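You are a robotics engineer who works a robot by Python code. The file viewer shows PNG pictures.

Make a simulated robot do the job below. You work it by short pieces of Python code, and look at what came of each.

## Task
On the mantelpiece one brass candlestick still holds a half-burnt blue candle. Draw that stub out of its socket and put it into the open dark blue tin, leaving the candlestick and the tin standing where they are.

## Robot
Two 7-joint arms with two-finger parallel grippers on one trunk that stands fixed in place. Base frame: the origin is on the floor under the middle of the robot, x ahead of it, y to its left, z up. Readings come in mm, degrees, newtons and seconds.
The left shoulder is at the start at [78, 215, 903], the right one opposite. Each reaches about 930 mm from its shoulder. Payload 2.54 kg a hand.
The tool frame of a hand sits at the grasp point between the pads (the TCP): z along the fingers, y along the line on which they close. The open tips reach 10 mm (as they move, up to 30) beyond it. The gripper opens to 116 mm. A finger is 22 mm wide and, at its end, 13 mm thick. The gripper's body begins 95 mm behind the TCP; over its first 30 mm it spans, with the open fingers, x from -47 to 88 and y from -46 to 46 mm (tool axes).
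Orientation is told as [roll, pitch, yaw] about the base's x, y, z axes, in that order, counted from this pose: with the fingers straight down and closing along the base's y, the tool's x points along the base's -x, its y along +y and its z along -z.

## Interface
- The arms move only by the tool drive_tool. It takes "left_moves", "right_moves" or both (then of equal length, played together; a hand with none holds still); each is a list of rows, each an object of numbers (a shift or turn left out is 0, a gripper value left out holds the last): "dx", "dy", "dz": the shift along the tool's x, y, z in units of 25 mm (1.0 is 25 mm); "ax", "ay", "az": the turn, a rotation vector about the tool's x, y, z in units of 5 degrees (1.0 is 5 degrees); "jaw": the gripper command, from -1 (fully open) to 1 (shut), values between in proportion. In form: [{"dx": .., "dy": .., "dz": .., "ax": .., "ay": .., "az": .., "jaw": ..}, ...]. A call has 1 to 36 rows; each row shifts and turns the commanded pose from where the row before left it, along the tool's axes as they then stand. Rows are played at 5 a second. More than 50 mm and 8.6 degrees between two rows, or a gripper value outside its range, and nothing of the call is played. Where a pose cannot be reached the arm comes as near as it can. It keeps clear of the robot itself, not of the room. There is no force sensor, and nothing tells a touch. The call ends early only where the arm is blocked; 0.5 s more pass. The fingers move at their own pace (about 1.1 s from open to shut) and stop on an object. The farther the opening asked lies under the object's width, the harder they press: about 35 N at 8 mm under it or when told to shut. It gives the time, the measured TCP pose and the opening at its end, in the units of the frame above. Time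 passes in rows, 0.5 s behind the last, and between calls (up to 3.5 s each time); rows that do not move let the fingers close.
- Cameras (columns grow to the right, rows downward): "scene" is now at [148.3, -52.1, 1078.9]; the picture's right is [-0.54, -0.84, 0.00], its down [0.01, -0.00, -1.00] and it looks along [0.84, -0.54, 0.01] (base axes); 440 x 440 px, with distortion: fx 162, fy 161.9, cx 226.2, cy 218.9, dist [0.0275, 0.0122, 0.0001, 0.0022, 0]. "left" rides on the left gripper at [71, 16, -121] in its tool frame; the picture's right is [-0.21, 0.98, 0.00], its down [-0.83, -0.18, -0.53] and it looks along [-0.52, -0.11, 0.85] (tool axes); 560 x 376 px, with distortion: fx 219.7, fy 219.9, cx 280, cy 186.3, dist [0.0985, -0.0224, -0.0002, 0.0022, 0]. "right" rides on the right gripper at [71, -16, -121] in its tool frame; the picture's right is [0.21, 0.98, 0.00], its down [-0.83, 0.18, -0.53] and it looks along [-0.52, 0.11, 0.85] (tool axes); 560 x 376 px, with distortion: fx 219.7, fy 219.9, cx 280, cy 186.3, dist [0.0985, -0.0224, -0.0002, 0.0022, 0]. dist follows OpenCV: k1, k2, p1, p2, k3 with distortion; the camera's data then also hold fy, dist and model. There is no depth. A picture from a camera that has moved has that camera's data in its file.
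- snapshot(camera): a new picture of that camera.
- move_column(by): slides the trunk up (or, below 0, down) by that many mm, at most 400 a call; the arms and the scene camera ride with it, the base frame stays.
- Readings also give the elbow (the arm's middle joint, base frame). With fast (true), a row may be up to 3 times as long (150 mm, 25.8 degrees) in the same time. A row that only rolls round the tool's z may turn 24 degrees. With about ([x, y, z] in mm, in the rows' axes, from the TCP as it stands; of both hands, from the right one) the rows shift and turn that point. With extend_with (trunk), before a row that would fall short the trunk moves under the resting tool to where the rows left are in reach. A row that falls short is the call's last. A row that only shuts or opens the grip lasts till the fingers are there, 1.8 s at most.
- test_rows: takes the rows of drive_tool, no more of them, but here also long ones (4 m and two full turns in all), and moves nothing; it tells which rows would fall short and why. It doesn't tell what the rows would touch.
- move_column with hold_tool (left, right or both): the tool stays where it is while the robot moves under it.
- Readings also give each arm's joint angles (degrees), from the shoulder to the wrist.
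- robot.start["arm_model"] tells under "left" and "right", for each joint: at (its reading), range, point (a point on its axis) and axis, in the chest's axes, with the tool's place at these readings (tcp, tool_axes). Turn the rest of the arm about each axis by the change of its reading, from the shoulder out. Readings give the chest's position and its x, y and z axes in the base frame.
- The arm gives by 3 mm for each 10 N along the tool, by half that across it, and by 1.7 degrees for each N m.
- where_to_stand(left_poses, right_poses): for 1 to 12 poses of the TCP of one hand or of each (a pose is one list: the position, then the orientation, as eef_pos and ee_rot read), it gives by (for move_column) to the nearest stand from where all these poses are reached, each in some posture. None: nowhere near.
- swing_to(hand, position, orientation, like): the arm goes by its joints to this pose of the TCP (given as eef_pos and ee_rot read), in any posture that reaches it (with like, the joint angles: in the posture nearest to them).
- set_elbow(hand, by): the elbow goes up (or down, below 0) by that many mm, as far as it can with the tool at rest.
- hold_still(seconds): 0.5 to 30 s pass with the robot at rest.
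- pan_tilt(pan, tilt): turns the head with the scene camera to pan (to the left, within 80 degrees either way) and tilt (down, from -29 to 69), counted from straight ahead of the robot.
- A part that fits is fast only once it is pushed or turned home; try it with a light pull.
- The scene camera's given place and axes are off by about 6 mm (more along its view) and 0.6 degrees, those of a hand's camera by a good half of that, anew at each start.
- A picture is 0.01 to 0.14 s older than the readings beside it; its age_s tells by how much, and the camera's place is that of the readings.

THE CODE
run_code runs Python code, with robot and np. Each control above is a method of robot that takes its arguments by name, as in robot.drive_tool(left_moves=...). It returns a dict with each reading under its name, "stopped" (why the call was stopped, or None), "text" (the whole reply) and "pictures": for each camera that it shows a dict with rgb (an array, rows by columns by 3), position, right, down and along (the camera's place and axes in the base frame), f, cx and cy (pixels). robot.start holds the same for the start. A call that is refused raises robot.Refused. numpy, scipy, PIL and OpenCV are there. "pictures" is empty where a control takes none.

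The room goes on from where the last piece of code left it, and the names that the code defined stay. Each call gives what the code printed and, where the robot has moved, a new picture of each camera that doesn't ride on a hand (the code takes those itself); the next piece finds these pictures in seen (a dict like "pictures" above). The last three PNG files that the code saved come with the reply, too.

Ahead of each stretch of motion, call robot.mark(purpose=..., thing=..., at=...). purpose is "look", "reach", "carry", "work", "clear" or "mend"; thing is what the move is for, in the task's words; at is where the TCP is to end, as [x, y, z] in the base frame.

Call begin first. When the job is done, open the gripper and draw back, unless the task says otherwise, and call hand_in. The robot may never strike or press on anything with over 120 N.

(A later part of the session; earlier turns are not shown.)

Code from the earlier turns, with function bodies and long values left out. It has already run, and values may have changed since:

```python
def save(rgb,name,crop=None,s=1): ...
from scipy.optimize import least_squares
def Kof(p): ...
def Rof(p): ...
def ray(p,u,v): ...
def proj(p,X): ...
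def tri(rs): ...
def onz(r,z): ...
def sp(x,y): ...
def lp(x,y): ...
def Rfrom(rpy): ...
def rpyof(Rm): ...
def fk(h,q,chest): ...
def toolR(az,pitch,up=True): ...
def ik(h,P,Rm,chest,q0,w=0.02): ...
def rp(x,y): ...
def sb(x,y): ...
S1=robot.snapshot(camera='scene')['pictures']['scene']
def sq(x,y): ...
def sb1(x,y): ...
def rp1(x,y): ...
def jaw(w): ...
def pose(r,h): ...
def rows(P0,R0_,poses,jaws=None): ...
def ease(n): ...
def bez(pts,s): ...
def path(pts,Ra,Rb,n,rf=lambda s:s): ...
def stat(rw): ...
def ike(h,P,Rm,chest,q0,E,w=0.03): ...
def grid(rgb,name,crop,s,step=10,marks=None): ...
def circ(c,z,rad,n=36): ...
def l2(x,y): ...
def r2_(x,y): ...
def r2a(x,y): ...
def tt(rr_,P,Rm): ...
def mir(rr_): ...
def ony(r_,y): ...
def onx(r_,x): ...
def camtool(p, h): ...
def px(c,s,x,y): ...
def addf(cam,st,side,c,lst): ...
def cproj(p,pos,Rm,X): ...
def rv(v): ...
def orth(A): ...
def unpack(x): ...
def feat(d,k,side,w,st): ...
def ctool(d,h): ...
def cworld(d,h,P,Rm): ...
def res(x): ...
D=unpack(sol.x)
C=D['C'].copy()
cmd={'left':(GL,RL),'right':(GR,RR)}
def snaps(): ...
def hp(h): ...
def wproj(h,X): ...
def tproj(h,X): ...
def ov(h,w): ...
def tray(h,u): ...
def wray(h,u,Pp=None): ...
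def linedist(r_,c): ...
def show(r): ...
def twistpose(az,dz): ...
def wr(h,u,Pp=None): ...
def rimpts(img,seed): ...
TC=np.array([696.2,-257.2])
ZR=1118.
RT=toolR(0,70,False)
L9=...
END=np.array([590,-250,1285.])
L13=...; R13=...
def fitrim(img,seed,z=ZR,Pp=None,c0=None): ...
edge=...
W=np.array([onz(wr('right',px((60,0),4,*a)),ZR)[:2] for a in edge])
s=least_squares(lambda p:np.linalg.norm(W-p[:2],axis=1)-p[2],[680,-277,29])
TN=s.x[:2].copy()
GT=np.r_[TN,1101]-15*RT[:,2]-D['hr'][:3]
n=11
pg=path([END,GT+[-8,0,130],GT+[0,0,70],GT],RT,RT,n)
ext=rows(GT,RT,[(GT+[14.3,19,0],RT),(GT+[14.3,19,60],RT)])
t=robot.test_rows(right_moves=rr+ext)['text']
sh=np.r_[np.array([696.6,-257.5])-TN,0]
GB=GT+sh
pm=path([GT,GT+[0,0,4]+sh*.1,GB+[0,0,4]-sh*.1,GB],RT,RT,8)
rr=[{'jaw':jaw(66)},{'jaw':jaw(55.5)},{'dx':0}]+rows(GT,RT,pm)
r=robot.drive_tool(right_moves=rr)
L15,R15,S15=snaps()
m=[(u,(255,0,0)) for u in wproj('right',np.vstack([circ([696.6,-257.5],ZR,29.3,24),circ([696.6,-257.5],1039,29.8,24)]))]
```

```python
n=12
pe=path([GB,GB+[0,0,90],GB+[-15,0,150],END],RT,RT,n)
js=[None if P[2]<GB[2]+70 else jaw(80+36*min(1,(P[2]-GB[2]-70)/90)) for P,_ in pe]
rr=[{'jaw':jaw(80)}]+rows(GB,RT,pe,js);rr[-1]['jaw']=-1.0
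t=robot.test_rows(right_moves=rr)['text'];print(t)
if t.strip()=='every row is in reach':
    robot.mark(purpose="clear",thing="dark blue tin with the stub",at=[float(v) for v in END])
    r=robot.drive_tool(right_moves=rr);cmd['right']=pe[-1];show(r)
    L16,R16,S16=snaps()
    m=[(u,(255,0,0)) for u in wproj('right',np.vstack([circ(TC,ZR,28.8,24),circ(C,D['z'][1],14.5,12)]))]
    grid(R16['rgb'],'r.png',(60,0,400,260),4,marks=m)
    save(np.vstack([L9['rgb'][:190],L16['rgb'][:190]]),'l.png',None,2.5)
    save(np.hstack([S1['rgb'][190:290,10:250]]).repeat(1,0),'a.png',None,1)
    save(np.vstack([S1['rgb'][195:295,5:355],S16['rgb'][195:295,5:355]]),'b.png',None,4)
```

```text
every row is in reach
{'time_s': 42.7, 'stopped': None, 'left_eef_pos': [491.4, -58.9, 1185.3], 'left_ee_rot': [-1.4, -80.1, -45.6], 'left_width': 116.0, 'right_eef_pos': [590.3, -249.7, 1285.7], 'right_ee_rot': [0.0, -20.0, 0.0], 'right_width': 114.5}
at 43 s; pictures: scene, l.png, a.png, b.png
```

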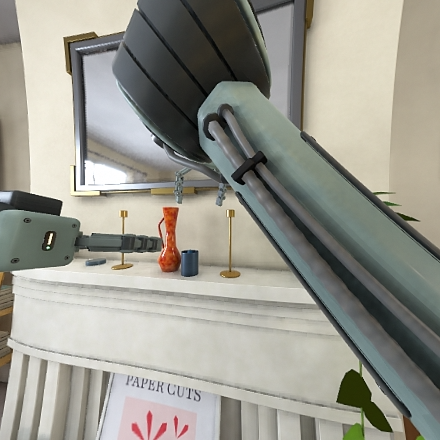

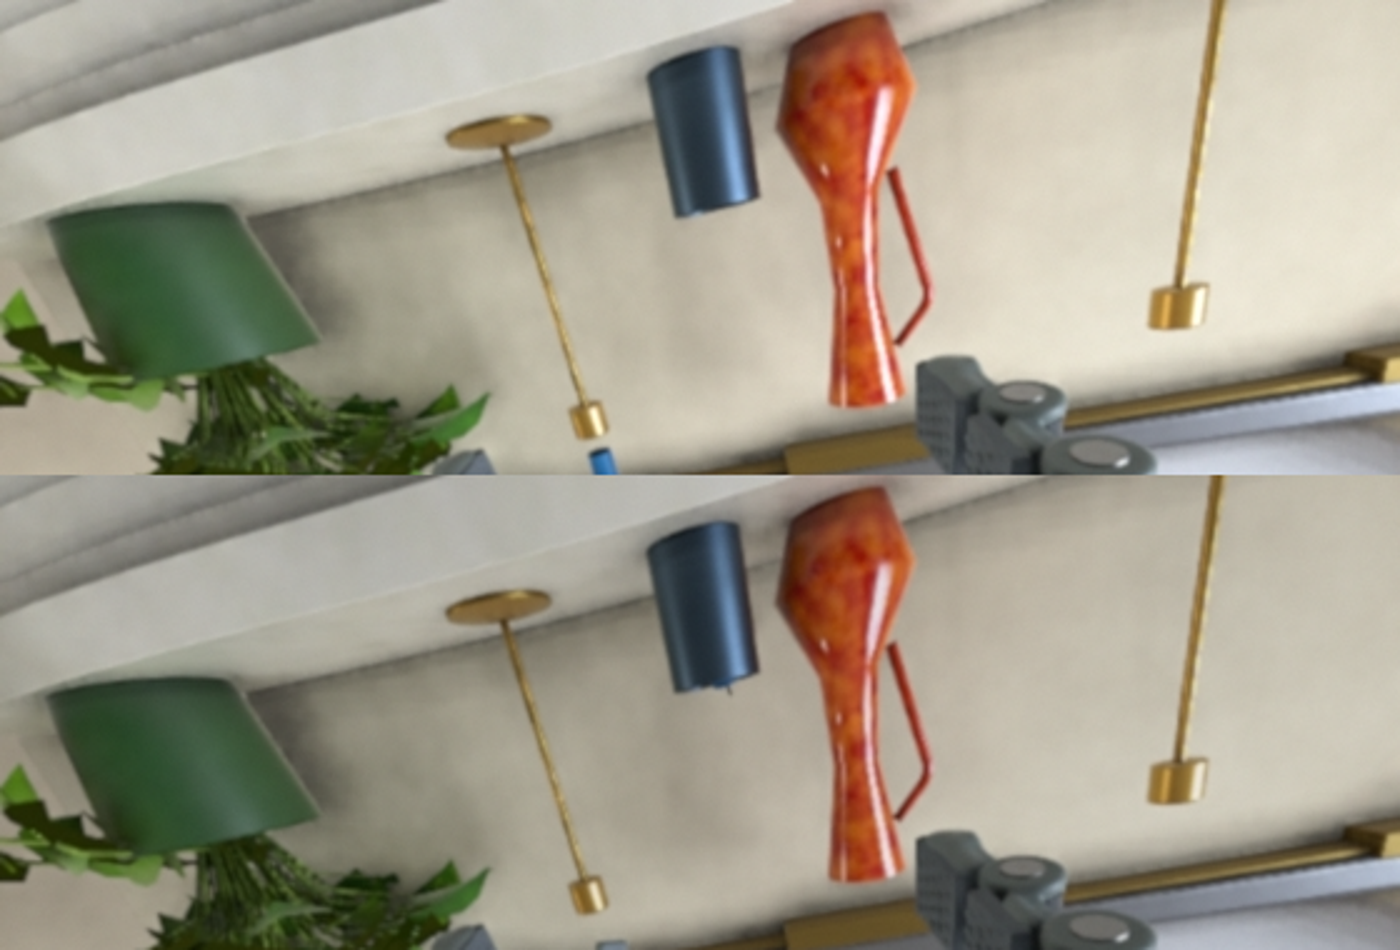

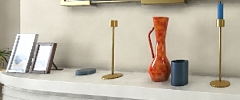

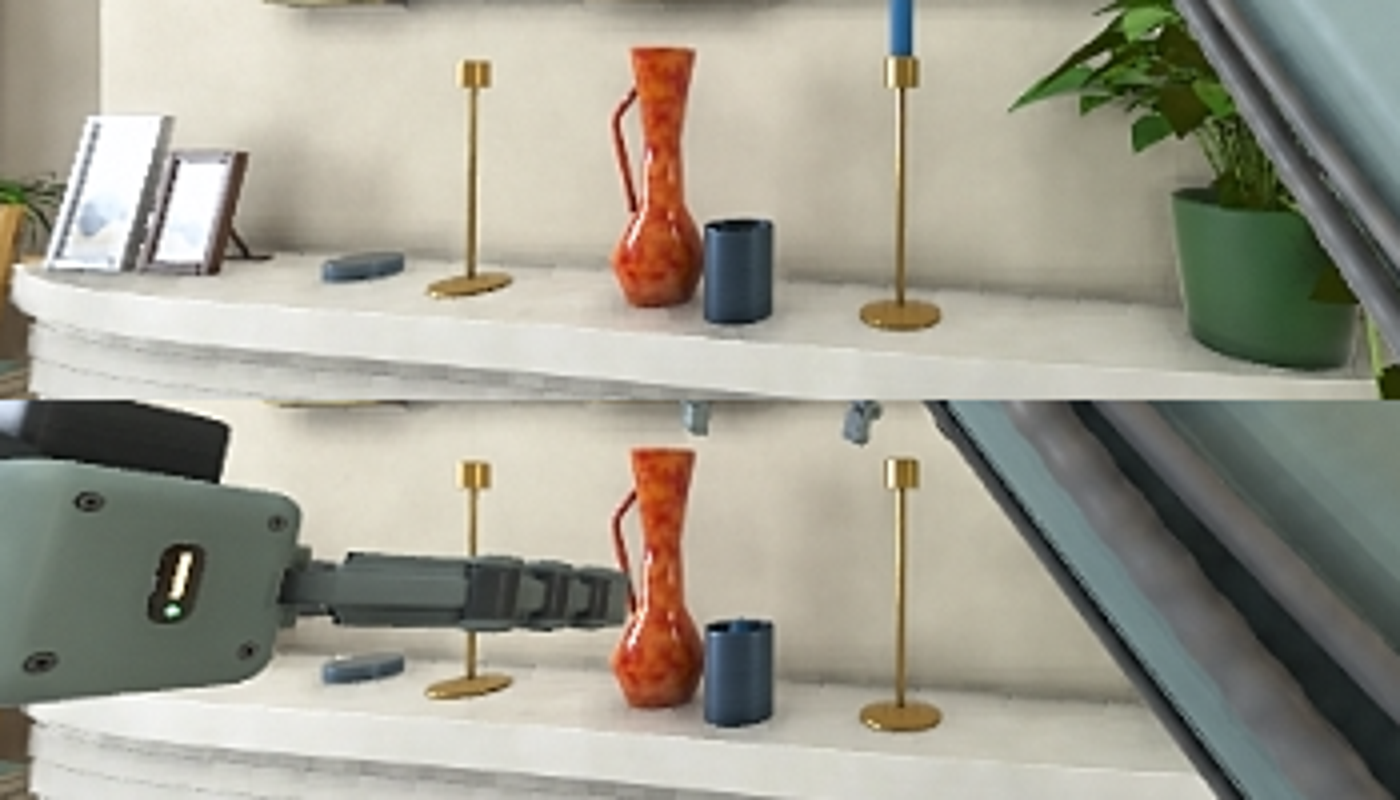

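```python
m=[(u,(255,0,0)) for u in wproj('right',np.vstack([circ([696.6,-257.5],ZR,29,24),circ(C,D['z'][1],14.5,12)]))]
grid(R16['rgb'],'r.png',(60,0,400,260),4,marks=m)
```

```text
at 43 s; pictures: r.png
```

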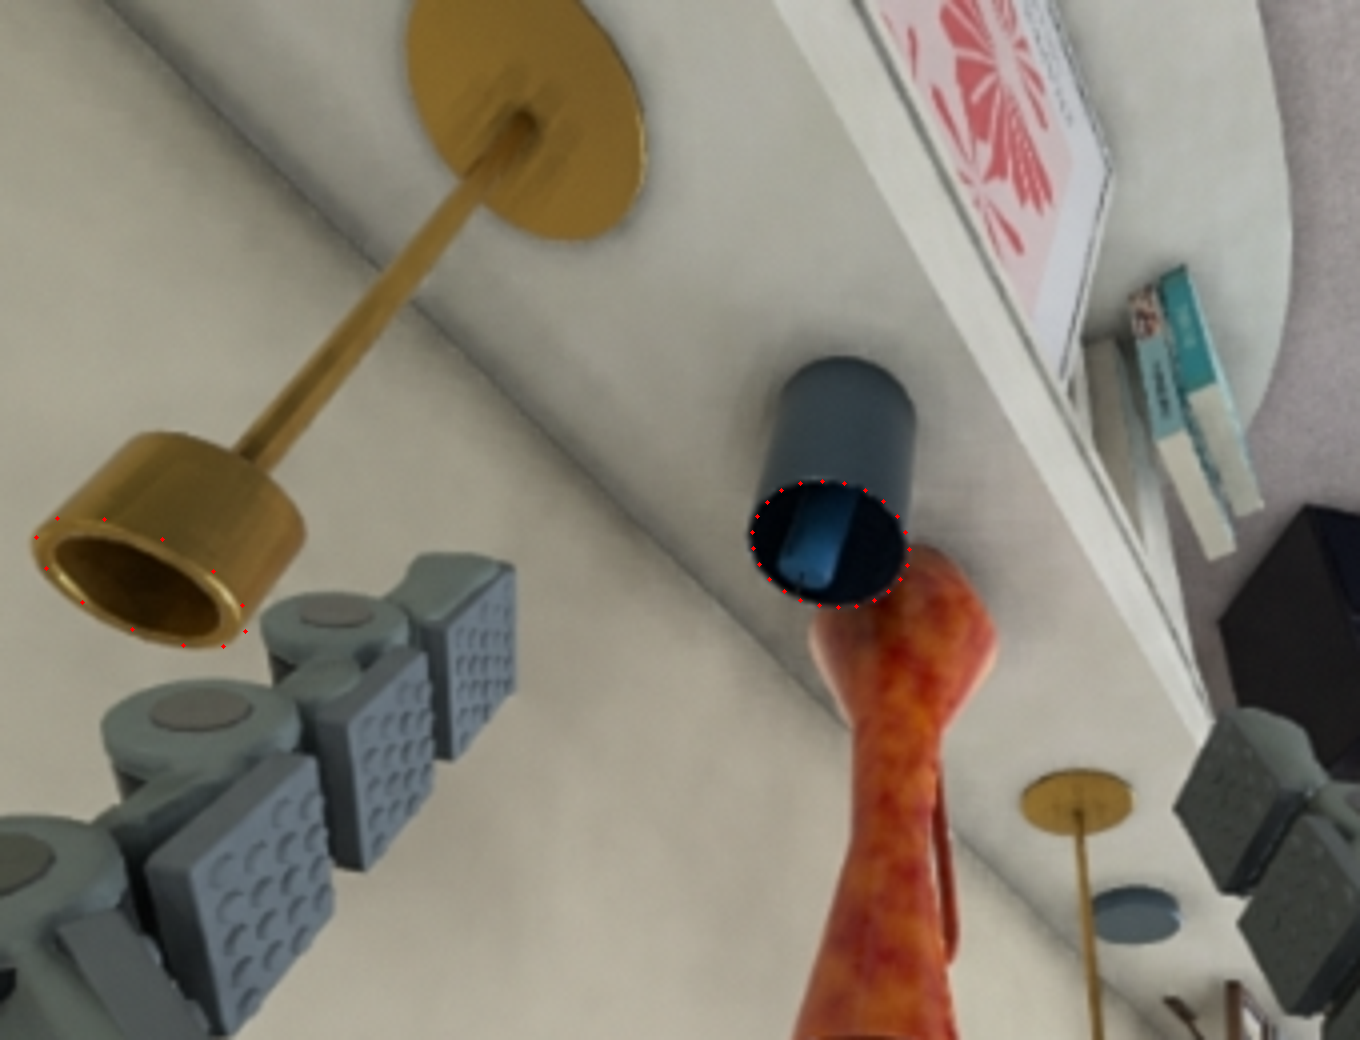

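Request:
hand_in()

```text
Handed in.
```

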